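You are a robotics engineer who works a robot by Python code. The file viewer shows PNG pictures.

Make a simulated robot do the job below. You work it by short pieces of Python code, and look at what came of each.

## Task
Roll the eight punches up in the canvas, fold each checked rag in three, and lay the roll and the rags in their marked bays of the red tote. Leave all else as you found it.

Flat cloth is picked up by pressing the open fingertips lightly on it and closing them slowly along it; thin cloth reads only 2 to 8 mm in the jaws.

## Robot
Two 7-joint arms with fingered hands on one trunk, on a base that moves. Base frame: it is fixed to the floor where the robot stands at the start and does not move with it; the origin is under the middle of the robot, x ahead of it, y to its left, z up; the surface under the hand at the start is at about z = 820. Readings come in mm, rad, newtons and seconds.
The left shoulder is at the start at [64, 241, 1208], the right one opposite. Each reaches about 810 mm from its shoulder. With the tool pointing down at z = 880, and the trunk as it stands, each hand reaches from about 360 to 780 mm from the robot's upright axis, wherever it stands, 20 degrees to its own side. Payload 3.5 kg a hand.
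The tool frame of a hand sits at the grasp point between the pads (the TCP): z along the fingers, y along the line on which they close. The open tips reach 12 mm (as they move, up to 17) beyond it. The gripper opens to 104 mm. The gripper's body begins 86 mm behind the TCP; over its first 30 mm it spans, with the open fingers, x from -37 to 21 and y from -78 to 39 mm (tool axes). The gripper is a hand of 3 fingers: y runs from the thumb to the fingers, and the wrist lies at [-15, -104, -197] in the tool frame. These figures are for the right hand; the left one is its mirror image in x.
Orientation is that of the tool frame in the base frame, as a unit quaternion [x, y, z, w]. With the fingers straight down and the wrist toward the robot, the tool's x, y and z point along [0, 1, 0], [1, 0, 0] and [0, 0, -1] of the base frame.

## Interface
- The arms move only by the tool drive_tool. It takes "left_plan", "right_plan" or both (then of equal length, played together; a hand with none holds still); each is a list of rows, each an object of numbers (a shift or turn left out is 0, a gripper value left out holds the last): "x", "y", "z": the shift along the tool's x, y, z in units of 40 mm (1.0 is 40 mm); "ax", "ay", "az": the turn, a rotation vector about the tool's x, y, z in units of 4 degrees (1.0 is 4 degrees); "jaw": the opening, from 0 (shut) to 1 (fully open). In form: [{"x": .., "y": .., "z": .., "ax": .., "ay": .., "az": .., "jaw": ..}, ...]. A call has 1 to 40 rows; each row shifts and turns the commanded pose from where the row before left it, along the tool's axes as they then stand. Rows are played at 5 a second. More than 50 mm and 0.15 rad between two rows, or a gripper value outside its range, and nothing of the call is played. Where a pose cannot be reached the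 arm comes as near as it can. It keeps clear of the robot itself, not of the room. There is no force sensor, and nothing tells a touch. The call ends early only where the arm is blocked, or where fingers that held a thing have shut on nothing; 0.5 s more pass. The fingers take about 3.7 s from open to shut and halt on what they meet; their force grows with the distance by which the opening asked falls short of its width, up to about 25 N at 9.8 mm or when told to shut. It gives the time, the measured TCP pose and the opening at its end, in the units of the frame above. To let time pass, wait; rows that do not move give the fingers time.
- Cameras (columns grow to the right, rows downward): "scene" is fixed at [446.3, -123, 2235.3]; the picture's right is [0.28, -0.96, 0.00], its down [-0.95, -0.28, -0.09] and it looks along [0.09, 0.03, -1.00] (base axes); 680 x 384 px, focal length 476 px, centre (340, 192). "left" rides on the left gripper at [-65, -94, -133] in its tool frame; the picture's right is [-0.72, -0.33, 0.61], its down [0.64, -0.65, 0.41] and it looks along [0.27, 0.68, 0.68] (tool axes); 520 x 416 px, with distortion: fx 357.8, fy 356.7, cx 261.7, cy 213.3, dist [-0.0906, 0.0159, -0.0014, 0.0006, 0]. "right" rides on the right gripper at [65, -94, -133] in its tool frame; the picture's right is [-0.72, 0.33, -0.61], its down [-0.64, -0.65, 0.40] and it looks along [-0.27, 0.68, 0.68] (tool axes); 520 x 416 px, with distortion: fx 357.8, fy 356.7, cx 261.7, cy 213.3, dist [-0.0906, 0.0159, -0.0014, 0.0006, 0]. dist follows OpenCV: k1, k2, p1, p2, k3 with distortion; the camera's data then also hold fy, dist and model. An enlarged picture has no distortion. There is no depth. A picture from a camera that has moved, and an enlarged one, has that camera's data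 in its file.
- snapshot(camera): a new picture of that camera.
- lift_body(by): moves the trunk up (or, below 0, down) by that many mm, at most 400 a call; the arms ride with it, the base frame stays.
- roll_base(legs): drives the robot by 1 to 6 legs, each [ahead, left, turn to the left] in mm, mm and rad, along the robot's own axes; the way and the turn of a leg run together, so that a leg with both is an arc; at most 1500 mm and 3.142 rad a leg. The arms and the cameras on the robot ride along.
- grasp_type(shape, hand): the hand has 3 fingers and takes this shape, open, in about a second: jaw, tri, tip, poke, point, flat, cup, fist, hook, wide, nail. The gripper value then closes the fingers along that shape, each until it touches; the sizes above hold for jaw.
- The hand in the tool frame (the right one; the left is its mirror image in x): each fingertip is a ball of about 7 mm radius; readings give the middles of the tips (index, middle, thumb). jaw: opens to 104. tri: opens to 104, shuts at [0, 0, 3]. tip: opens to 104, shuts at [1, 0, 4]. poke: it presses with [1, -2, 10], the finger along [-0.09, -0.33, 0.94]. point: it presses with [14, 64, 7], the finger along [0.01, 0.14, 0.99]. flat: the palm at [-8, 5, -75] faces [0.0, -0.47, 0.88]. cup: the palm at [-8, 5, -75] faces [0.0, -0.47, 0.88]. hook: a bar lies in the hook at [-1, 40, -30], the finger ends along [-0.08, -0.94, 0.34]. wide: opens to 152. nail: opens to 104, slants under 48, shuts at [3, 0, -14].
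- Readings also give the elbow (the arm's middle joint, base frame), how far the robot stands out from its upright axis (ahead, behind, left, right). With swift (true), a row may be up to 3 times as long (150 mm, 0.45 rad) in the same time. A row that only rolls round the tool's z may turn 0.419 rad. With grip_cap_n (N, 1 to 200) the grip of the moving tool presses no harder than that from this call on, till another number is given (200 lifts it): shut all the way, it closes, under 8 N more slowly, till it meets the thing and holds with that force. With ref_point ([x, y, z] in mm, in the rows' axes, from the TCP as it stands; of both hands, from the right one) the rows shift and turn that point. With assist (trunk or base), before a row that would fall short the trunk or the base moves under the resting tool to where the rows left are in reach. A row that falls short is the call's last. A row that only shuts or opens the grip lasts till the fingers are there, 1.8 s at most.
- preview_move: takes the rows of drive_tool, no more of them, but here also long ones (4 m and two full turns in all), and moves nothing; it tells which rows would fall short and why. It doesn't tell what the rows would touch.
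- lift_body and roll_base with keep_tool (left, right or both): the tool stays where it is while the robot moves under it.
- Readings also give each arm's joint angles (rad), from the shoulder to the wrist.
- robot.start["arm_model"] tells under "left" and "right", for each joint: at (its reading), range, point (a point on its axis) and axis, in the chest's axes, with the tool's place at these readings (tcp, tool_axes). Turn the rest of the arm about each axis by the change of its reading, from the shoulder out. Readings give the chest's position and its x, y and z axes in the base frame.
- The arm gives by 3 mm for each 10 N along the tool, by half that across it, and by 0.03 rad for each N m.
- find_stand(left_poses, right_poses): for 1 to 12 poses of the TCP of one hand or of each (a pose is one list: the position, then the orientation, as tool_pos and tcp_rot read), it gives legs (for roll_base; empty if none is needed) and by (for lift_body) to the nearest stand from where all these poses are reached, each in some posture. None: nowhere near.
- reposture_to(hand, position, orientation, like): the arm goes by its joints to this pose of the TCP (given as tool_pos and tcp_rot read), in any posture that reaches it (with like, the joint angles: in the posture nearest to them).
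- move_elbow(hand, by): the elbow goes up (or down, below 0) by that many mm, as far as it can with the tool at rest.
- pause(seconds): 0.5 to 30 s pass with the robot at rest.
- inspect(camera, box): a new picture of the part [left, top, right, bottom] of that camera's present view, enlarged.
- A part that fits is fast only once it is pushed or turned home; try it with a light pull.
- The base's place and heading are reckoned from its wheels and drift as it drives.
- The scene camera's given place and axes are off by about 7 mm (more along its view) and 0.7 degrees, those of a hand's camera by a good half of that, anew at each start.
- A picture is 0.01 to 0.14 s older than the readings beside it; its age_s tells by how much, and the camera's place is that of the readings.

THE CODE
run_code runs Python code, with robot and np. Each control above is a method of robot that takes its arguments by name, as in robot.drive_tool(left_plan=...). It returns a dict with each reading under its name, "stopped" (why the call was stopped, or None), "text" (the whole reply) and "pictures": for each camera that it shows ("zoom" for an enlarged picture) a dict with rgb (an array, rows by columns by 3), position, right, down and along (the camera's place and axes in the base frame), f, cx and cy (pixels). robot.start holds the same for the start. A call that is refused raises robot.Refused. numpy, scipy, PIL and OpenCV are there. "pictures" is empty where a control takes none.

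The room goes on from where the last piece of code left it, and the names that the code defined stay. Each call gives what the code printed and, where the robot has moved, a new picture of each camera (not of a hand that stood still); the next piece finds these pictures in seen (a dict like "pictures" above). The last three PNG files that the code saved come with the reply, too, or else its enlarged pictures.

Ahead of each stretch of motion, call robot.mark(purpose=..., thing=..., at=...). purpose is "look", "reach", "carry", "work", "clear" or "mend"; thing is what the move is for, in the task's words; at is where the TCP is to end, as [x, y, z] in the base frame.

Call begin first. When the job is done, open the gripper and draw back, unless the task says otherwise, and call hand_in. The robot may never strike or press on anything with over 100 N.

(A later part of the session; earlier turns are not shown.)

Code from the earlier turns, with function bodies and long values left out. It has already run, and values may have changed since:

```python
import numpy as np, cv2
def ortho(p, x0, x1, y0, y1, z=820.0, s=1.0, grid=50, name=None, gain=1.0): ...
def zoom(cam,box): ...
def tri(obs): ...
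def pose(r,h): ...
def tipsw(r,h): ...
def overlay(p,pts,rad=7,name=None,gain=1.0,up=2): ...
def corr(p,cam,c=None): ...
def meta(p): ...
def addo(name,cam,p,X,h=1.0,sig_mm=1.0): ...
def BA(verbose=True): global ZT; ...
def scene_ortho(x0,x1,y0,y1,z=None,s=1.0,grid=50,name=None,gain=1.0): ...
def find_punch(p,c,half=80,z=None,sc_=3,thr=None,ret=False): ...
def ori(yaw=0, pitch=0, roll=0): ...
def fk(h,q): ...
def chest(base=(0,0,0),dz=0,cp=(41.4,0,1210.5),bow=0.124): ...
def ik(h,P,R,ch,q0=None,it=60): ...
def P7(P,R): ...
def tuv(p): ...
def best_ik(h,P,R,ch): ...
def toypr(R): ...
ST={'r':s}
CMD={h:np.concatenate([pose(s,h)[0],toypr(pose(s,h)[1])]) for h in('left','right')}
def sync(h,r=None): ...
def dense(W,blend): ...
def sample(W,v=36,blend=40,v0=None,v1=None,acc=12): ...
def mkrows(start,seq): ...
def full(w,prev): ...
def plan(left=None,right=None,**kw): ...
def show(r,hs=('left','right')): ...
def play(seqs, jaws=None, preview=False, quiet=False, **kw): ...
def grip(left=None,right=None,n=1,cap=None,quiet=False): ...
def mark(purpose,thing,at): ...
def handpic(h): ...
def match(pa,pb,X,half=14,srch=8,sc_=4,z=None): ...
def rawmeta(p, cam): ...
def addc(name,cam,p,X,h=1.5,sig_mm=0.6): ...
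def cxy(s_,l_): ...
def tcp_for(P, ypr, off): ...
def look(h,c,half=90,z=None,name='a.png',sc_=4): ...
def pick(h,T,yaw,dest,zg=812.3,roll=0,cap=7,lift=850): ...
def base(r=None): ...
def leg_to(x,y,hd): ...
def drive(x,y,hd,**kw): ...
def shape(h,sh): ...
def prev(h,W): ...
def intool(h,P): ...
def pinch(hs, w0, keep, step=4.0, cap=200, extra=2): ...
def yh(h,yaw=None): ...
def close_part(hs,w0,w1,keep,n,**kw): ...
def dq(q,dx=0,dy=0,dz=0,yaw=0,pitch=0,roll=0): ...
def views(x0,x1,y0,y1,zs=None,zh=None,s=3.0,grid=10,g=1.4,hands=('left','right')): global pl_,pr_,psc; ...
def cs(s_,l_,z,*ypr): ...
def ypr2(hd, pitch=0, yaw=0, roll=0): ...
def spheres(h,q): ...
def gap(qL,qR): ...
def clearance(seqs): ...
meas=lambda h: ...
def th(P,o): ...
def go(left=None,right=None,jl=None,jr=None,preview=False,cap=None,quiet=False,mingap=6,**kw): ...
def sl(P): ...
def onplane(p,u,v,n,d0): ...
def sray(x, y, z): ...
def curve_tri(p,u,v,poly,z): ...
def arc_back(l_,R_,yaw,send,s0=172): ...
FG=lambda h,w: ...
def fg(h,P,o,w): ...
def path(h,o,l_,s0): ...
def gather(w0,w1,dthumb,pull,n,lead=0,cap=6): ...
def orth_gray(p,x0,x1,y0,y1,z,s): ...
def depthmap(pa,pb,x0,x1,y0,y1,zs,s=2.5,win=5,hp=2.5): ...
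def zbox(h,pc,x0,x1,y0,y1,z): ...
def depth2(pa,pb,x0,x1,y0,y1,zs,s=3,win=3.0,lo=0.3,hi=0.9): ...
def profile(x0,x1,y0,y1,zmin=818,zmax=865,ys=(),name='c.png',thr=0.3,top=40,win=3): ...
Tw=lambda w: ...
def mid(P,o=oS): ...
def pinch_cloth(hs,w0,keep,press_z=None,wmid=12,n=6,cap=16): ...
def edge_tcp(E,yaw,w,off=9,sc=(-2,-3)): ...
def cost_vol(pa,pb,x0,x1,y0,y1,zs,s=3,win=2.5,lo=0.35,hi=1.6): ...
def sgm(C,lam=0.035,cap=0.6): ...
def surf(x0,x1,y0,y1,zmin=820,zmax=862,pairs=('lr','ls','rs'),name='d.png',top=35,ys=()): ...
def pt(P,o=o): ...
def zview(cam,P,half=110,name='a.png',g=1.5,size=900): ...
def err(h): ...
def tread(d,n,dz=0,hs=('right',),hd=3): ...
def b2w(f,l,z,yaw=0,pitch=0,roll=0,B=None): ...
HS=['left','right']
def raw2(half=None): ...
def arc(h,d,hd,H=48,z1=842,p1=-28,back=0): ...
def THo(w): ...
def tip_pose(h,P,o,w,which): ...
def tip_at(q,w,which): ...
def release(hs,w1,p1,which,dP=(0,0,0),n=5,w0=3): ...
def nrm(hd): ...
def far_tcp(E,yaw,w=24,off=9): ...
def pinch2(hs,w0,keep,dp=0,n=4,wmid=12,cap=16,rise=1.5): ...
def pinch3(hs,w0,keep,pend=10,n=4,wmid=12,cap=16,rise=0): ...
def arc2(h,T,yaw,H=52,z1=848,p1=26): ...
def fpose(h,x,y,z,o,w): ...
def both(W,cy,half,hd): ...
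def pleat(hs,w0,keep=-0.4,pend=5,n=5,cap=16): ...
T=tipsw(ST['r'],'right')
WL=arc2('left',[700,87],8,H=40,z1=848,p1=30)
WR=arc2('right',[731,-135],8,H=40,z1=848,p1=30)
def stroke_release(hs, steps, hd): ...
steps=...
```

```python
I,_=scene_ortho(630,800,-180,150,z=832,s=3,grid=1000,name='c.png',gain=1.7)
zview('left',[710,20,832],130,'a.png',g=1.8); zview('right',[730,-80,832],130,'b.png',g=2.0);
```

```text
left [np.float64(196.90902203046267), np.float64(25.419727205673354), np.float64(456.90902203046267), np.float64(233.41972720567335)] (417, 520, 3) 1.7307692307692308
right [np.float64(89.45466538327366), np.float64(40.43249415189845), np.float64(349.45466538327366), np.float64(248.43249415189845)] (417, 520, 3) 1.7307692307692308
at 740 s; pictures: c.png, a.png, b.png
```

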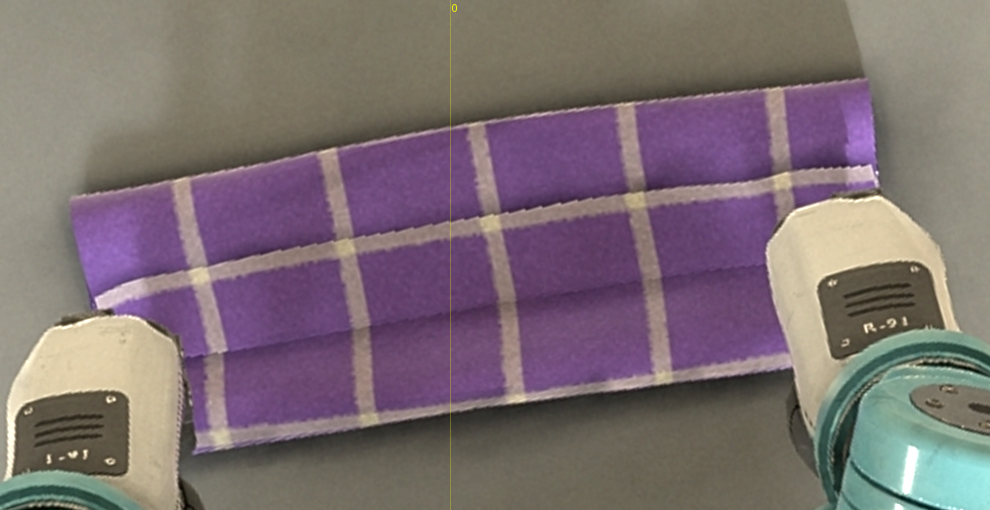

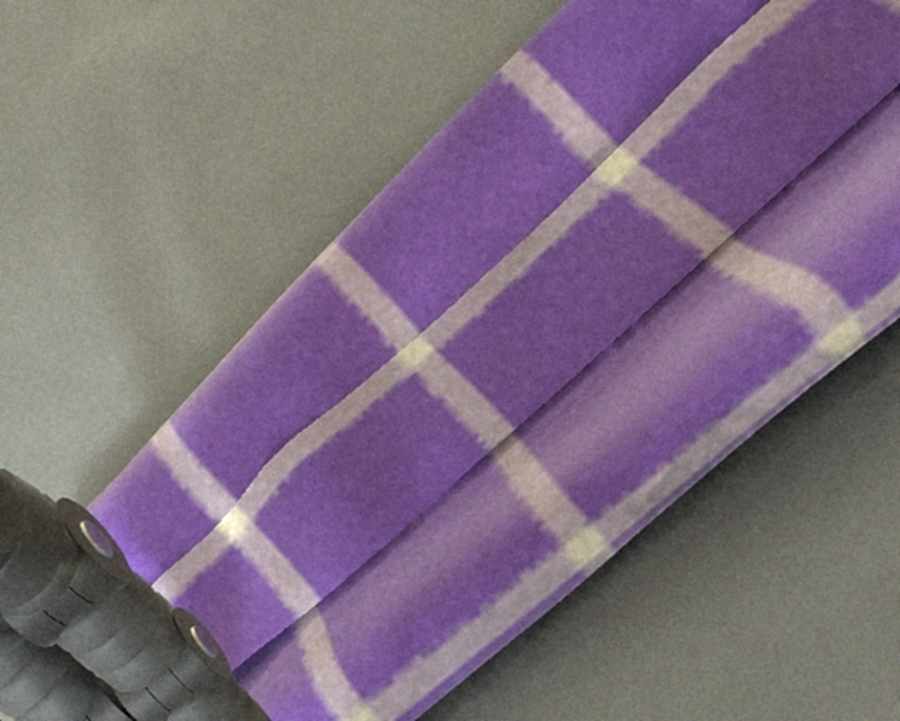

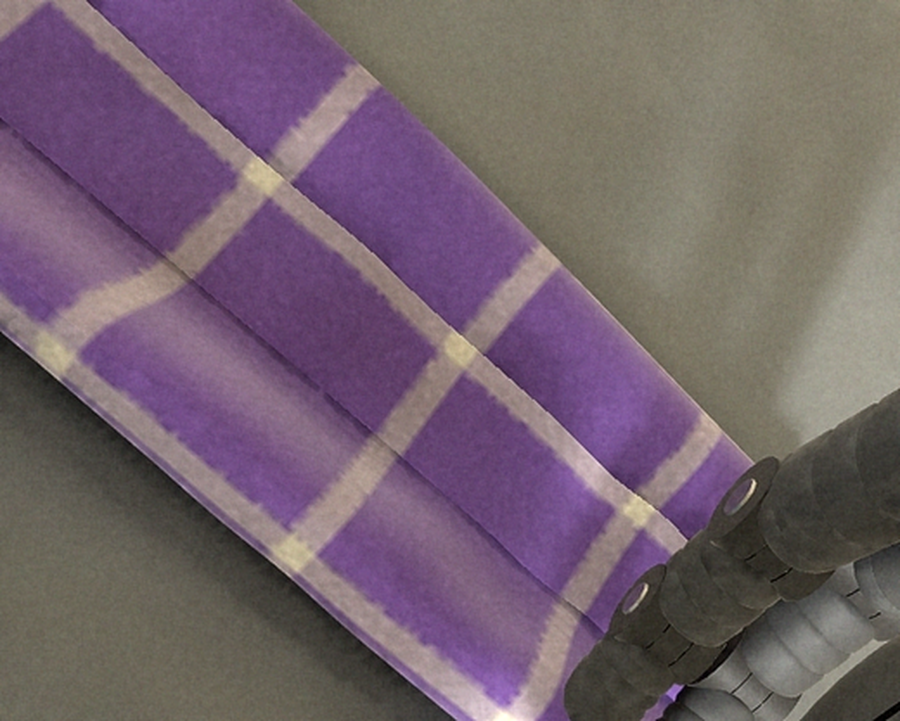

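```python
tl=np.array([713,72])+6*nrm(8); tr=np.array([744,-122])+6*nrm(8)
mark('mend','purple rag',[*tl,835])
go(left=[[*(tl-[15,2]),862,8,0,0],[*tl,848,8,2,0],[*tl,834.5,8,2,0]],right=[[*(tr-[15,2]),862,8,0,0],[*tr,848,8,1,0],[*tr,834.5,8,1,0]],jl=13,jr=13,v=20,blend=12)
for h in HS: print(np.round(tipsw(ST['r'],h),1).tolist(),np.round(err(h),1))
raw2()
```

```text
L t 741.4 pos [718.2  72.6 835.5] ypr [7.9 2.  0.1] err [-0.7 -0.2  1. ] w 11.8 el [489.0, 311.0, 1116.0] q [1.38, 0.41, -1.75, 1.58, 0.56, -1.22, 1.59]
R t 741.4 pos [ 751.  -121.6  835.6] ypr [ 8.1  1.2 -0. ] err [ 1.1 -0.4  1.1] w 13.6 el [497.0, -377.0, 1104.0] q [1.31, 0.48, -1.61, 1.49, 0.61, -1.01, 1.2]
[[731.8, 68.4, 832.6], [730.3, 85.4, 831.9], [705.3, 70.8, 832.4]] [-0.7 -0.2  1. ]
[[763.9, -113.3, 831.8], [765.6, -130.8, 833.3], [737.8, -123.8, 833.3]] [ 1.1 -0.4  1.1]
left [np.float64(181.1615977140549), np.float64(211.69456550404982), np.float64(361.1615977140549), np.float64(355.6945655040498)] (417, 520, 3) 1.3461538461538463
right [np.float64(167.78660165987873), np.float64(212.59280177677988), np.float64(347.7866016598787), np.float64(356.5928017767799)] (417, 520, 3) 1.3461538461538463
at 742 s; pictures: scene, right, left, a.png, b.png
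```

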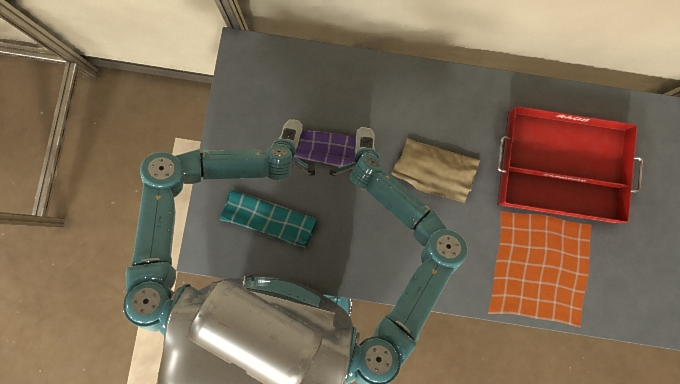

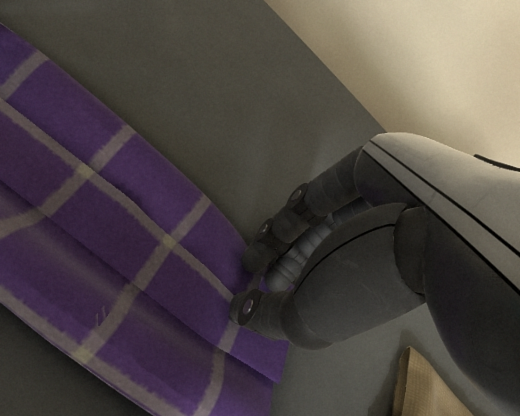

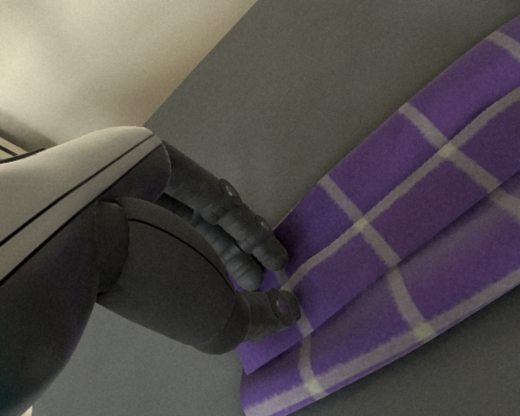

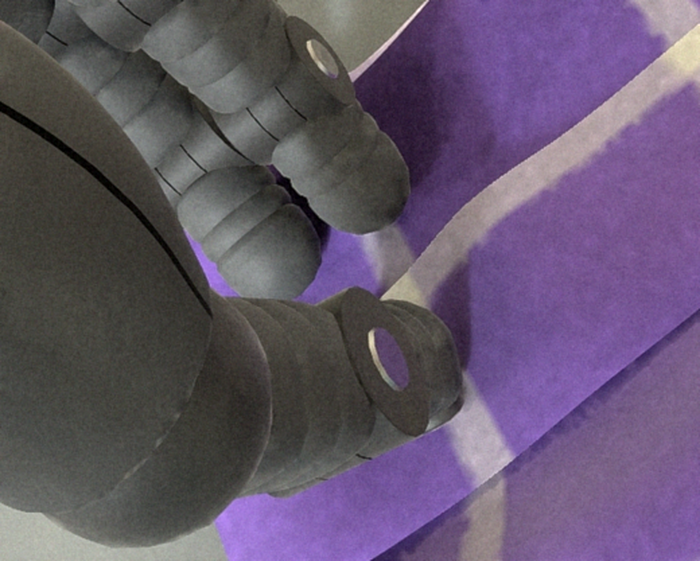

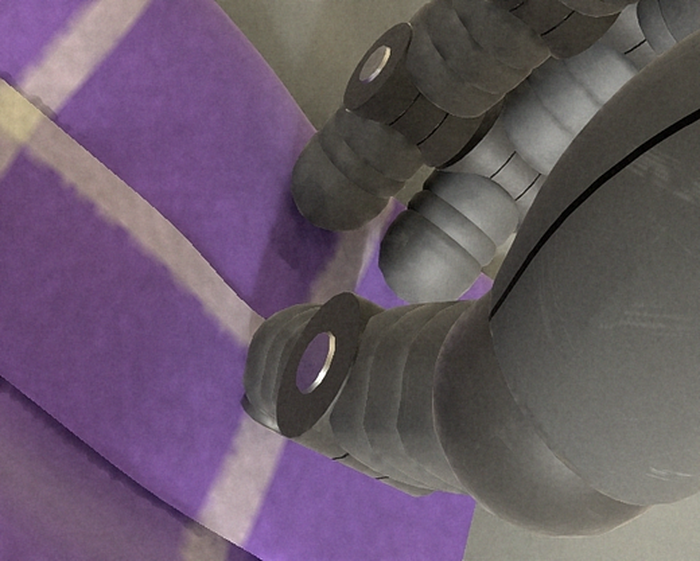

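```python
play({h:np.array([dq(CMD[h],0,0,-2)]) for h in HS},quiet=True)
close_part(HS,13,45,{'left':1,'right':1},7,quiet=True)
for h in HS: print(np.round(tipsw(ST['r'],h),1).tolist(),np.round(err(h),1))
views(600,860,-220,160,s=2.3,grid=20,zs=832,zh=830)
```

```text
[[-5.8, 28.3, 3.1], [10.9, 31.8, 3.1], [0.0, -28.1, 1.2]]
[[5.3, 30.1, 3.6], [-10.7, 30.3, 4.7], [0.6, -35.3, 3.0]]
[[731.1, 68.8, 831.6], [732.3, 85.9, 831.8], [674.4, 66.9, 831.5]] [-0.9  0.1  1.2]
[[764.6, -113.1, 832.2], [767.1, -128.9, 831.0], [700.5, -126.9, 831.5]] [1.4 0.8 2.7]
[614.1  -6.1 961.9] [626.7 -70.2 971.2]
at 745 s; pictures: scene, right, left, c.png, a.png, b.png
```

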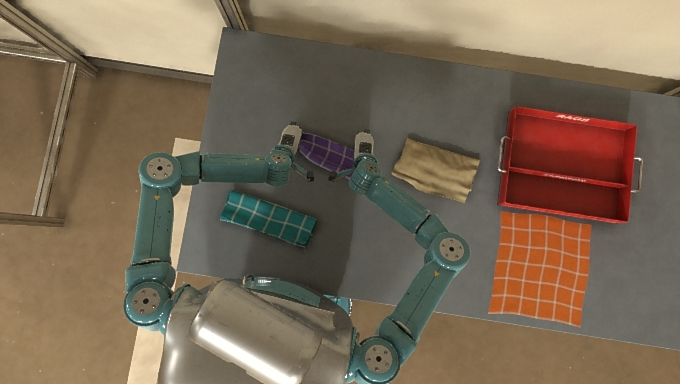

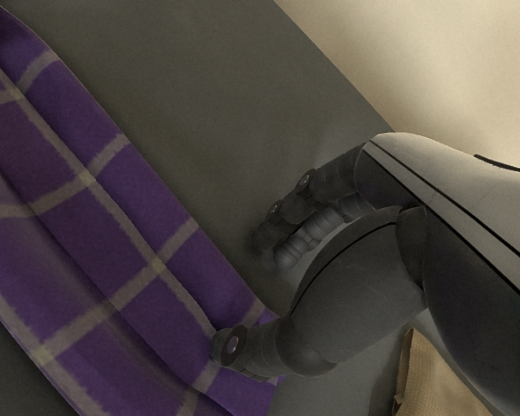

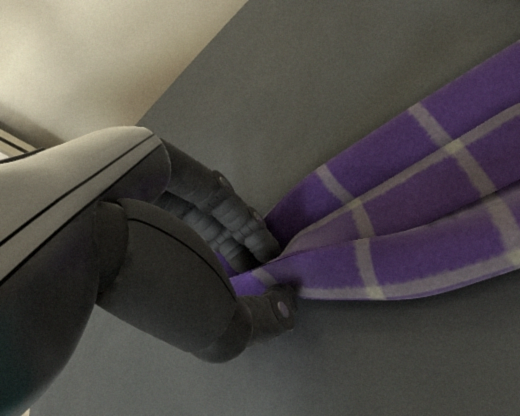

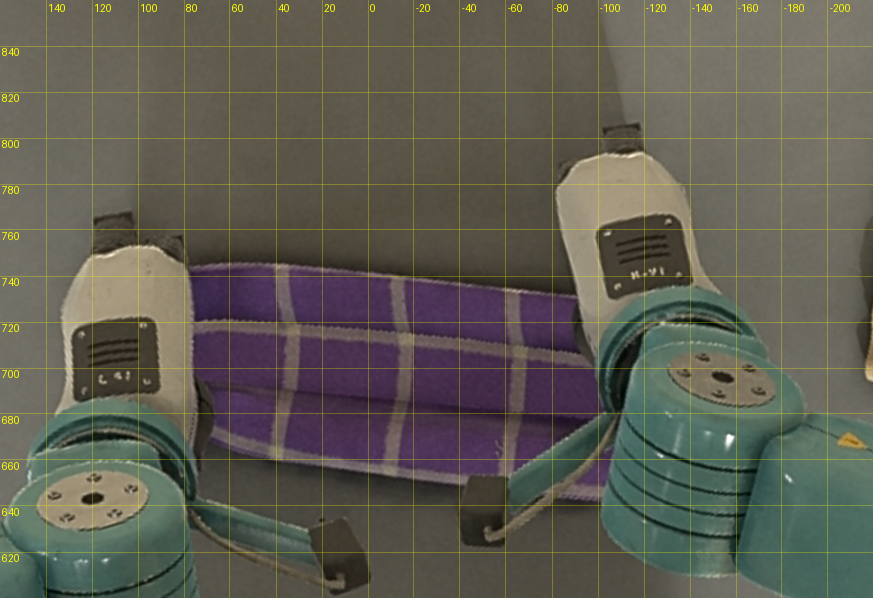

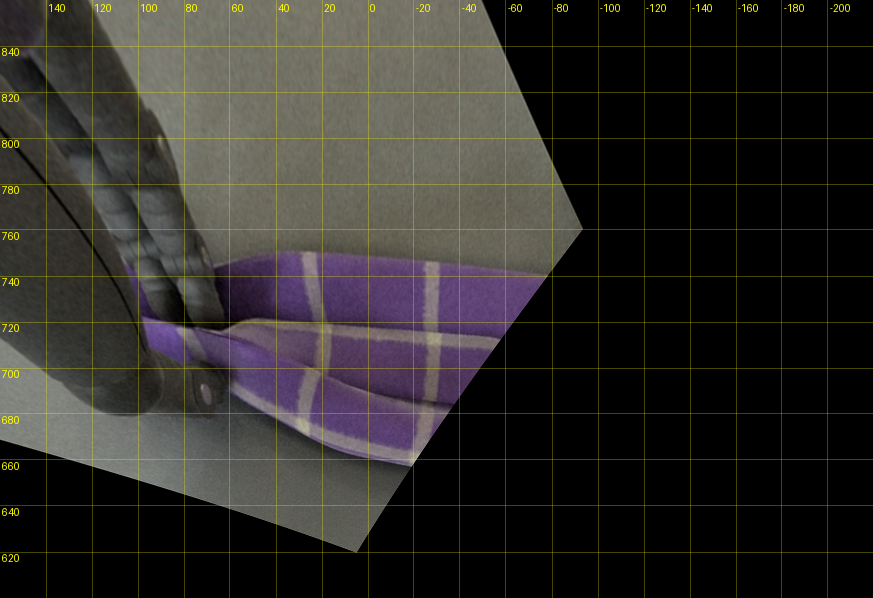

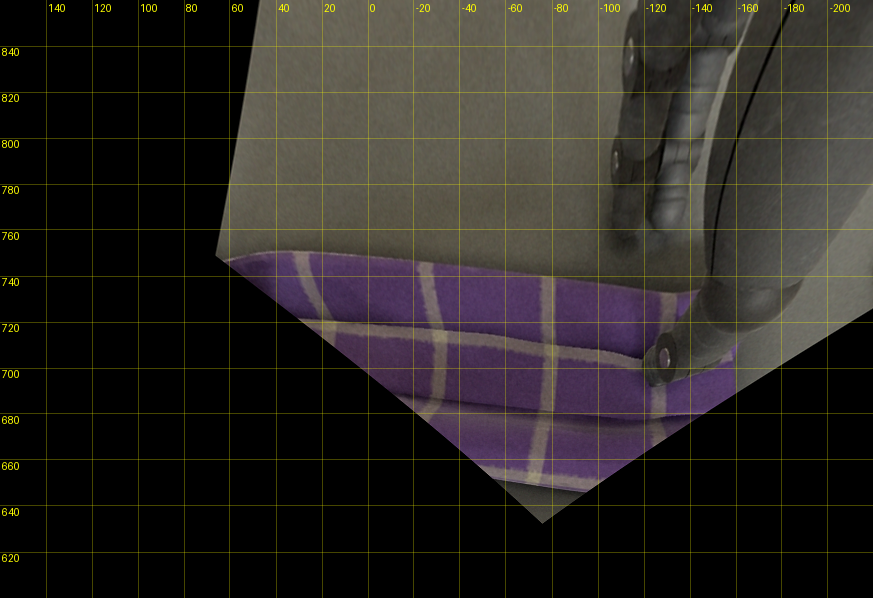

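```python
zview('left',[700,50,832],130,'a.png',g=1.9); zview('right',[690,-60,832],170,'b.png',g=2.0);
I,_=scene_ortho(600,800,-180,150,z=832,s=3,grid=1000,name='c.png',gain=1.7)
```

```text
left [np.float64(178.83104816824414), np.float64(163.09402148196324), np.float64(438.83104816824414), np.float64(371.09402148196324)] (417, 520, 3) 1.7307692307692308
right [0, np.float64(118.9269063869117), np.float64(266.93825873834714), np.float64(390.9269063869117)] (417, 520, 3) 1.7307692307692308
at 746 s; pictures: a.png, b.png, c.png
```

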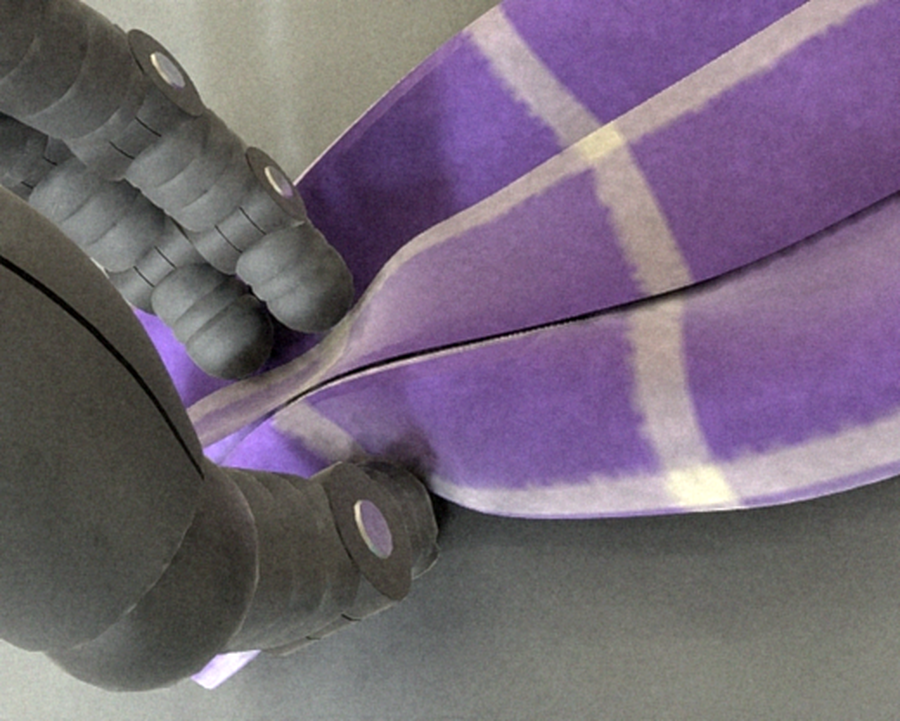

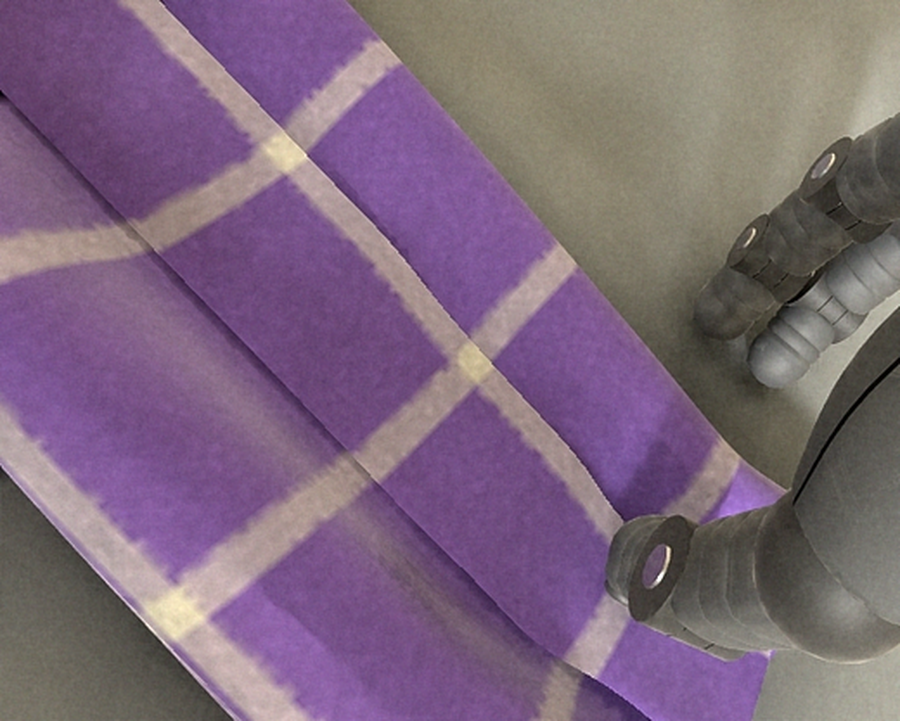

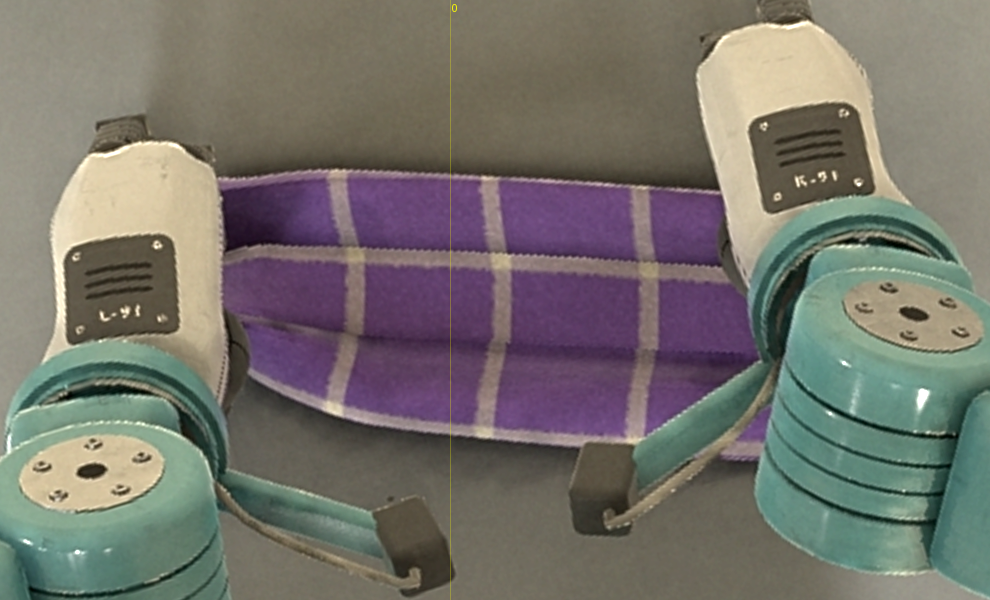

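```python
mark('mend','purple rag',[665,85,852])
go(left=[dq(CMD['left'],-2,0,12),[672,80,856,-2,0,0]],right=[dq(CMD['right'],0,0,12),[655,-135,856,-4,0,0]],jl={2:16},jr={2:16},v=20,blend=10)
views(580,820,-220,160,s=2.3,grid=20,zs=828,zh=827)
```

```text
L t 748.3 pos [671.8  79.9 856.2] ypr [-2.3  0.1  0.2] err [-0.2 -0.1  0.2] w 15.6 el [476.0, 351.0, 1133.0] q [1.43, 0.55, -1.77, 1.84, 0.58, -1.2, 1.5]
R t 748.3 pos [ 655.4 -135.7  855.8] ypr [-4.1 -0.   0.2] err [ 0.4 -0.7 -0.2] w 15.2 el [480.0, -410.0, 1100.0] q [1.28, 0.6, -1.61, 1.94, 0.49, -1.41, 1.58]
[576.1  19.  988.4] [562.6 -61.7 993. ]
at 748 s; pictures: scene, right, left, c.png, a.png, b.png
```

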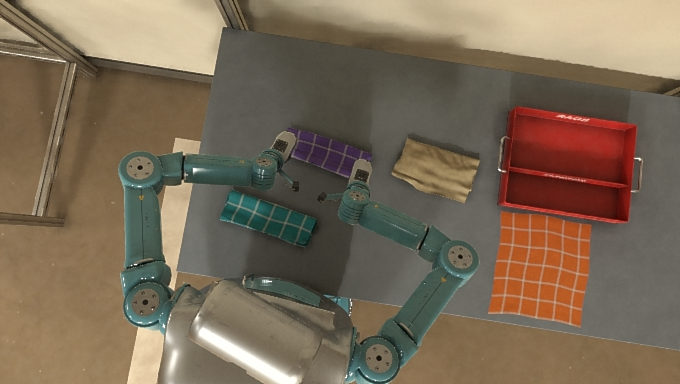

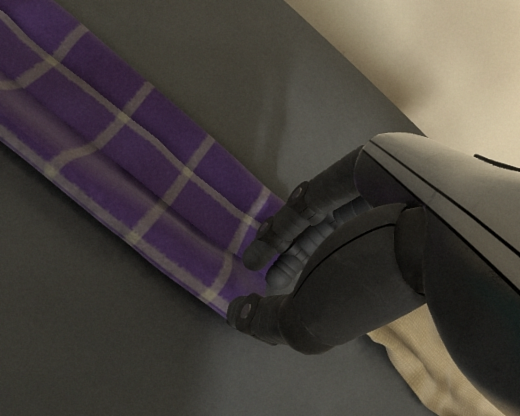

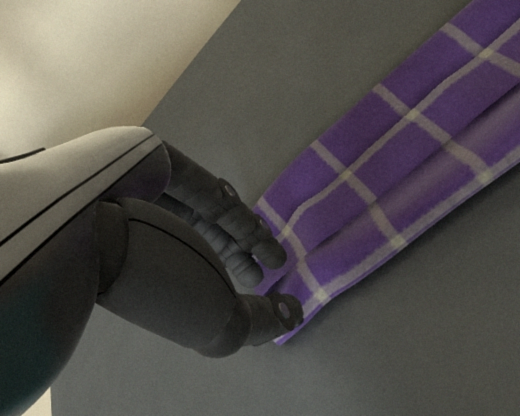

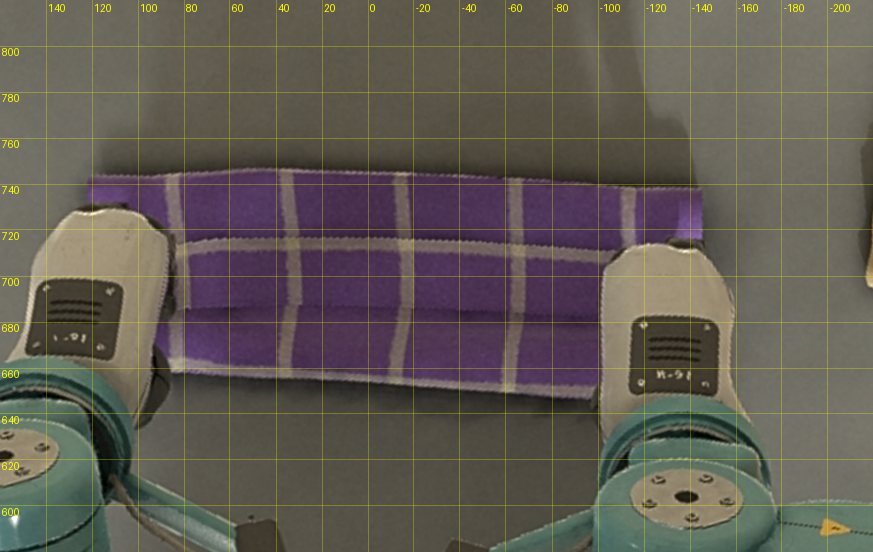

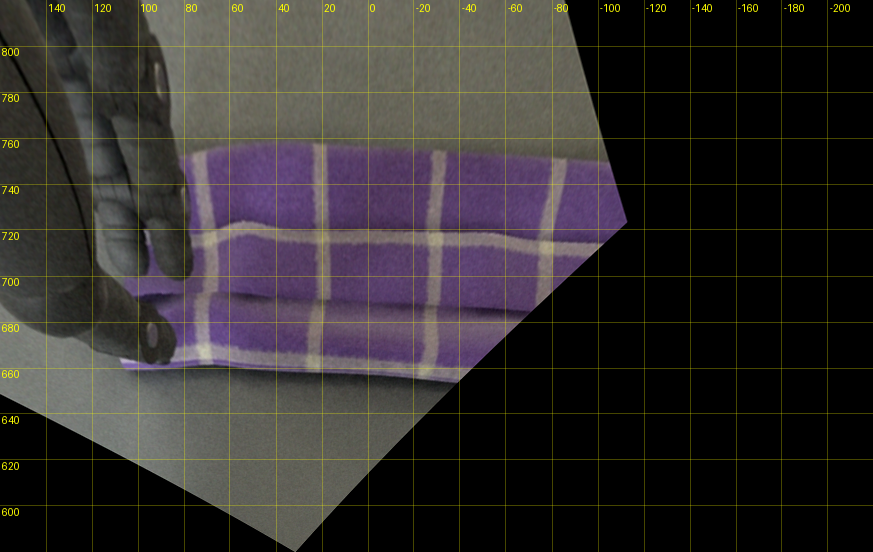

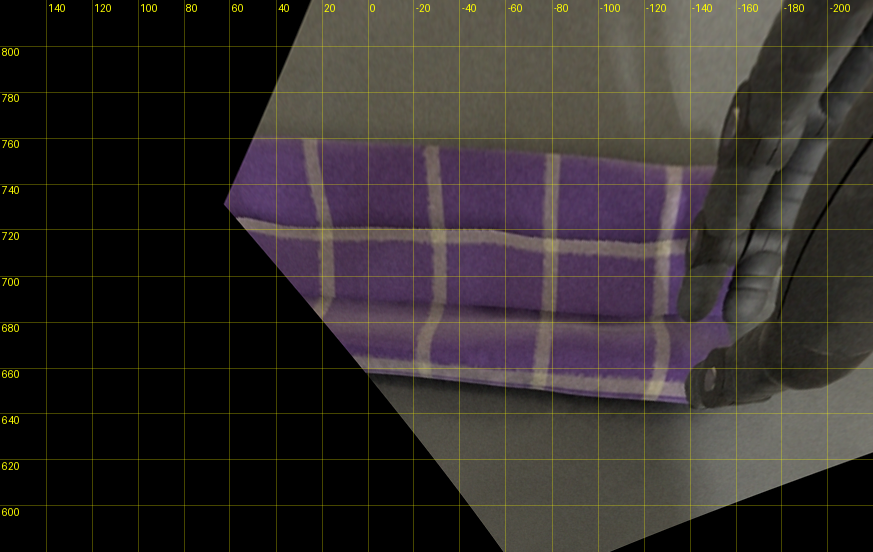

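```python
mark('mend','purple rag',[665,88,831])
go(left=[[664,87,845,-2,0,0],[665,88,830.3,-2,0,0]],right=[[650,-137,845,-4,0,0],[650,-138,830.3,-4,0,0]],v=15,blend=8,quiet=True)
for h in HS: print(np.round(tipsw(ST['r'],h),1).tolist(),np.round(err(h),1))
play({h:np.array([dq(CMD[h],0,0,0)]) for h in HS},{h:{0:12} for h in HS},quiet=True,grip_cap_n=16)
play({h:np.array([dq(CMD[h],0,0,0.5)]*3) for h in HS},{h:{0:0} for h in HS},grip_cap_n=16)
raw2(110)
```

```text
[[679.0, 81.5, 829.7], [679.8, 98.1, 831.1], [648.3, 88.1, 831.1]] [-0.1 -0.5  3.4]
[[666.7, -132.7, 830.0], [664.5, -150.4, 831.3], [635.0, -137.4, 830.5]] [ 1.7 -0.5  3. ]
L t 752.3 pos [664.8  86.9 833.4] ypr [-2.1  0.2  0.1] err [-0.2 -1.1  2.6] w 0.0 el [472.0, 354.0, 1123.0] q [1.4, 0.56, -1.81, 1.83, 0.52, -1.16, 1.54]
R t 752.3 pos [ 650.9 -138.   833.5] ypr [-4.   0.2  0.3] err [0.9 0.  2.7] w 0.0 el [475.0, -411.0, 1088.0] q [1.23, 0.6, -1.63, 1.92, 0.44, -1.38, 1.6]
left [np.float64(161.55773923503983), np.float64(195.60517727357524), np.float64(381.55773923503983), np.float64(371.60517727357524)] (417, 520, 3) 1.3461538461538463
right [np.float64(148.20308230775055), np.float64(196.0461642967602), np.float64(368.20308230775055), np.float64(372.0461642967602)] (417, 520, 3) 1.3461538461538463
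at 752 s; pictures: scene, right, left, a.png, b.png
```

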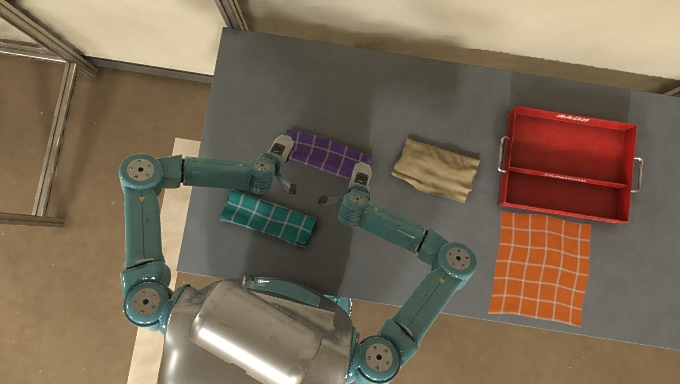

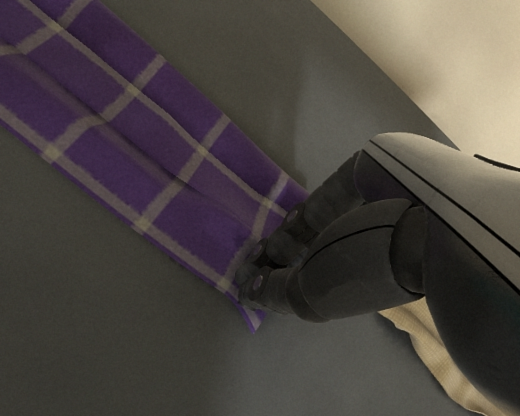

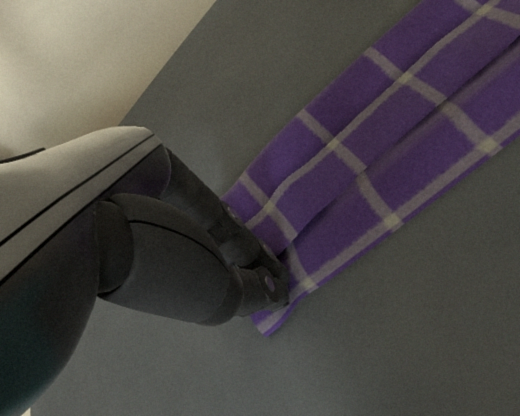

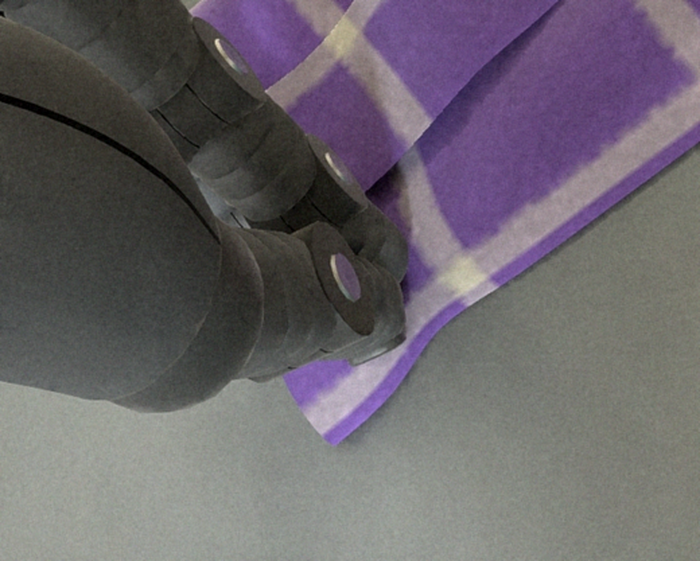

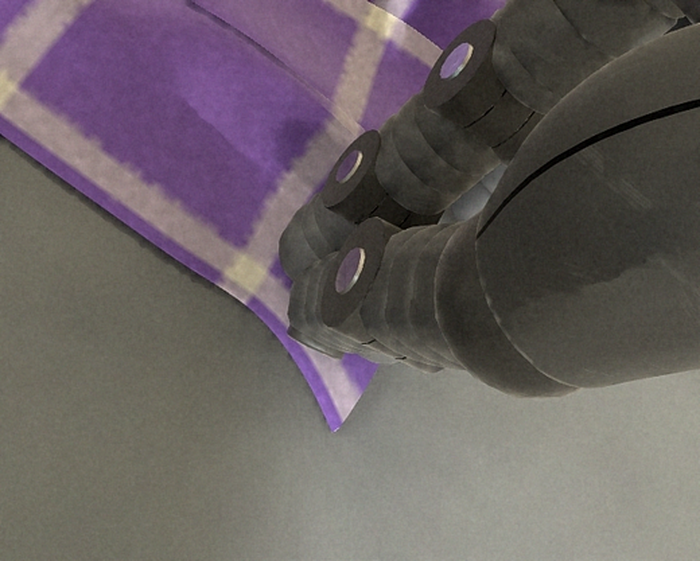

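```python
play({h:np.array([dq(CMD[h],0,0,6),dq(CMD[h],-1,0,12,0,2),dq(CMD[h],-2,0,14,0,4),dq(CMD[h],-2,0,14,0,4)]) for h in HS},{h:{1:24} for h in HS})
views(600,780,-200,140,s=2.6,grid=10,zs=826,zh=825)
```

```text
L t 753.6 pos [662.2  88.1 845.3] ypr [-2.   4.1 -0. ] err [-0.8  0.1  0.5] w 24.4 el [467.0, 362.0, 1123.0] q [1.39, 0.59, -1.81, 1.91, 0.43, -1.21, 1.59]
R t 753.6 pos [ 648.3 -138.2  844.2] ypr [-4.   4.  -0.1] err [ 0.3 -0.2 -0.6] w 22.2 el [473.0, -413.0, 1088.0] q [1.23, 0.61, -1.64, 1.98, 0.36, -1.43, 1.63]
[557.6  28.  970.9] [546.2 -63.2 974.1]
at 754 s; pictures: scene, right, left, c.png, a.png, b.png
```

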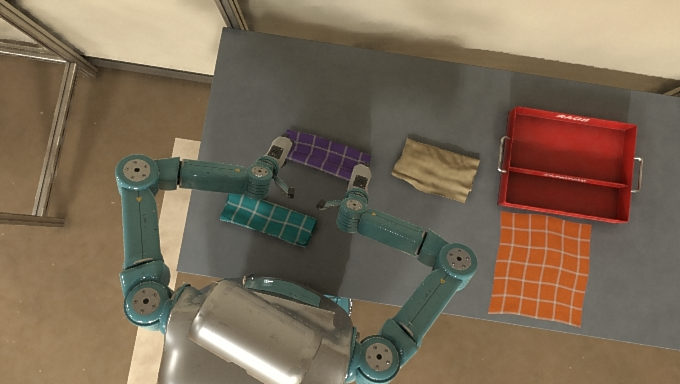

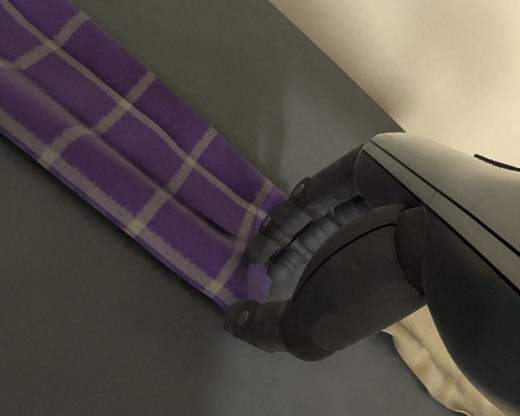

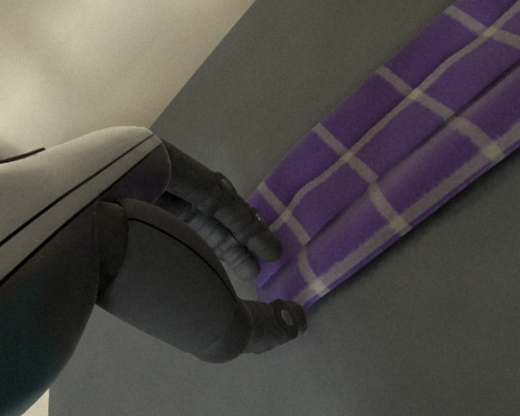

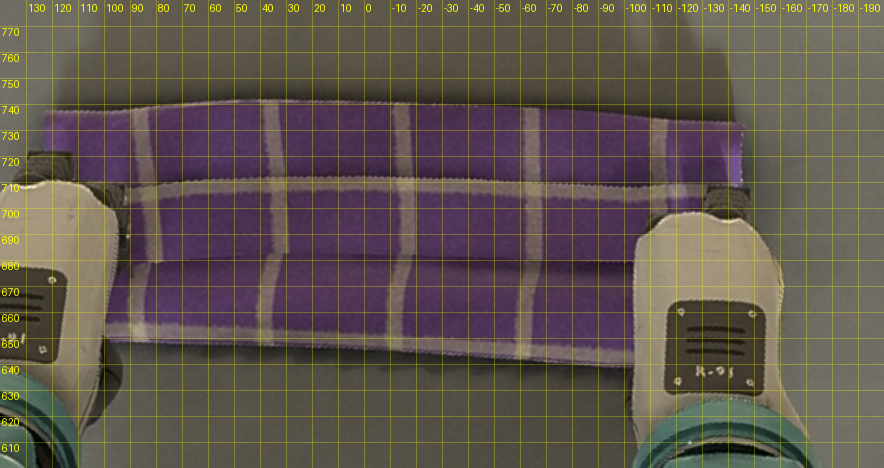

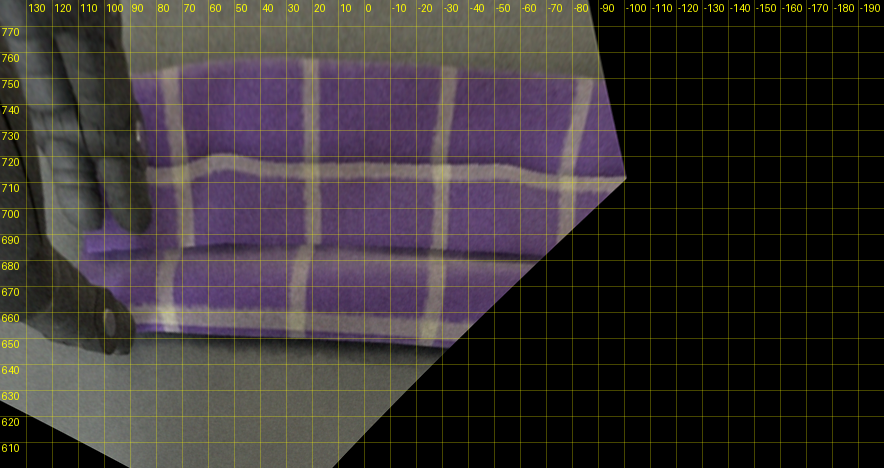

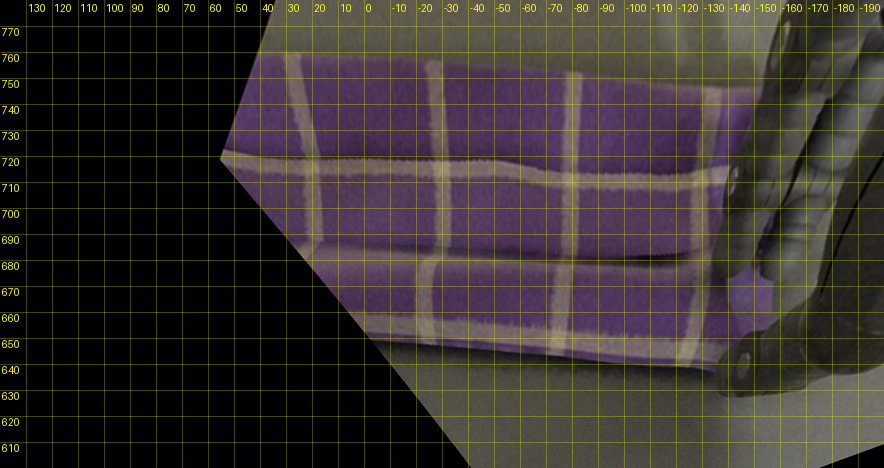

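```python
def fence_pinch(W0,pit0,pit1,n=5,cap=16,sink=0.8):
    hs=list(W0); seqs={};jaws={}
    for h in hs:
        w0=W0[h]; S=[]
        for k in range(1,n+1):
            f=k/n; q=CMD[h].copy(); q[:2]-=yh(h)*(w0-12)/2*f; q[4]=pit0+(pit1-pit0)*f**1.5; q[2]-=sink*f; S.append(q)
        seqs[h]=np.array(S); jaws[h]={k:w0+(12-w0)*(k+1)/n for k in range(n)}
        if (w0-12)/n<3.2: jaws[h]={k:w0+(12-w0)*(k+1)/n for k in range(n) if (n-1-k)%2==0}
    play(seqs,jaws,quiet=True,grip_cap_n=cap)
    for h in hs: print('mid',np.round(tipsw(ST['r'],h),1).tolist(),np.round(err(h),1))
go(left=[[660,88,829.5,-2,4.5,0]],right=[[649.5,-138,829.5,-4,3.5,0]],jr=30,v=6,quiet=True)
for h in HS: print(np.round(tipsw(ST['r'],h),1).tolist(),np.round(err(h),1))
fence_pinch({'left':24,'right':30},4,8,n=3)
raw2(110)
```

```text
[[677.9, 81.3, 831.4], [680.8, 98.3, 832.8], [640.6, 88.8, 830.0]] [-0.5 -0.2  4.5]
[[671.9, -133.5, 830.9], [671.1, -151.0, 831.1], [628.5, -137.4, 829.0]] [ 0.2 -0.5  4.1]
mid [[662.0, 82.0, 831.7], [667.8, 98.2, 831.0], [653.1, 87.2, 832.2]] [ 0.3 -0.4  2.4]
mid [[651.6, -131.9, 830.2], [652.4, -149.3, 829.5], [636.2, -136.2, 830.0]] [ 0.9 -0.   1.5]
left [np.float64(161.11812742547755), np.float64(195.2460950038764), np.float64(381.11812742547755), np.float64(371.2460950038764)] (417, 520, 3) 1.3461538461538463
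right [np.float64(147.71895514094632), np.float64(196.43471041322323), np.float64(367.7189551409463), np.float64(372.43471041322323)] (417, 520, 3) 1.3461538461538463
at 756 s; pictures: scene, right, left, a.png, b.png
```

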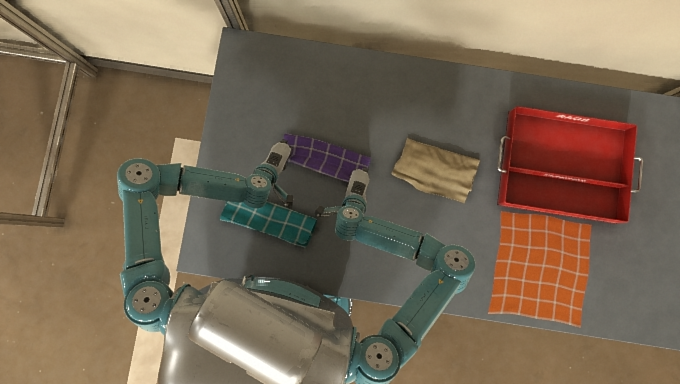

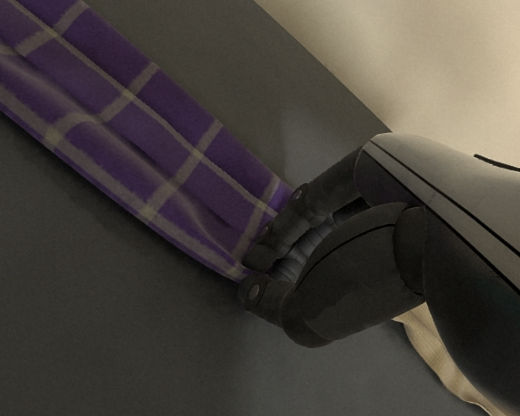

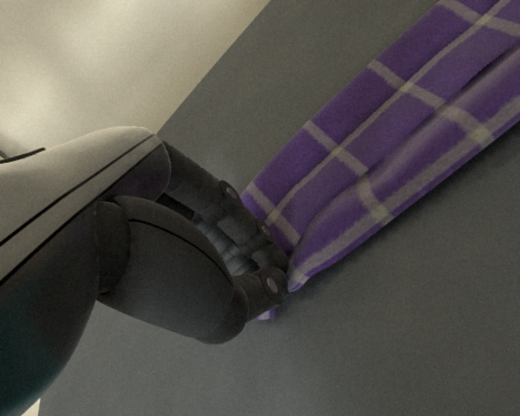

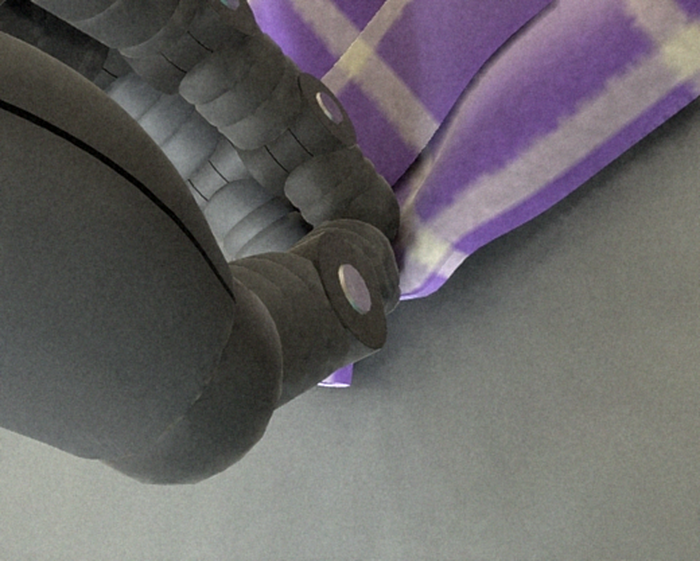

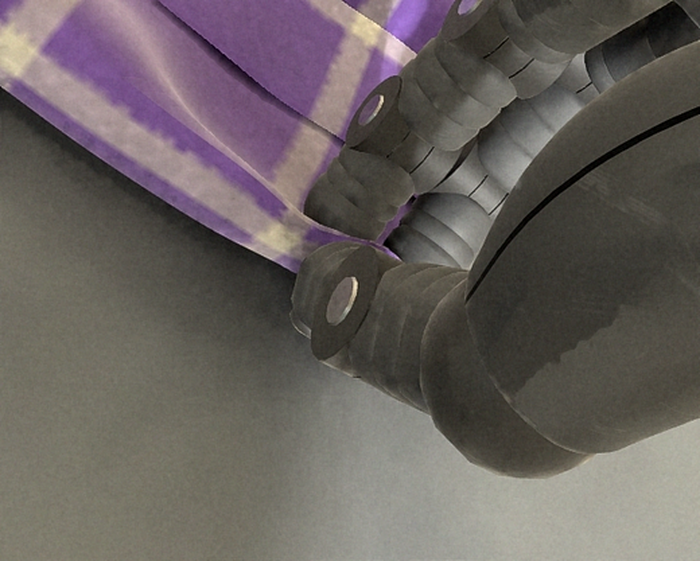

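```python
print(ST['r']['left_gripper_width'],ST['r']['right_gripper_width'])
play({h:np.array([dq(CMD[h],0,0,0.3,0,1)]*2) for h in HS},{h:{0:0} for h in HS},grip_cap_n=16)
for h in HS: print(ST['r'][h+'_fingertips'])
raw2(80)
```

```text
16.4 17.8
L t 757.3 pos [653.3  88.1 831.4] ypr [-2.2  9.3  0. ] err [-0.7 -0.1  2.4] w 5.6 el [459.0, 364.0, 1104.0] q [1.32, 0.6, -1.83, 1.95, 0.24, -1.24, 1.67]
R t 757.3 pos [ 641.1 -137.4  832. ] ypr [-4.2  9.1  0.2] err [ 0.6 -0.   3. ] w 5.0 el [467.0, -413.0, 1076.0] q [1.18, 0.61, -1.7, 2.01, 0.19, -1.45, 1.72]
[[-6.1, 6.9, 2.7], [11.2, 5.9, 2.0], [0.5, 0.0, -0.1]]
[[7.2, 8.4, 3.1], [-10.5, 6.6, 2.1], [0.5, -4.1, 0.5]]
left [np.float64(191.65323227299587), np.float64(219.5080206923153), np.float64(351.65323227299587), np.float64(347.5080206923153)] (417, 520, 3) 1.3461538461538463
right [np.float64(177.99275713764467), np.float64(220.3213973733582), np.float64(337.9927571376447), np.float64(348.3213973733582)] (417, 520, 3) 1.3461538461538463
at 758 s; pictures: scene, right, left, a.png, b.png
```

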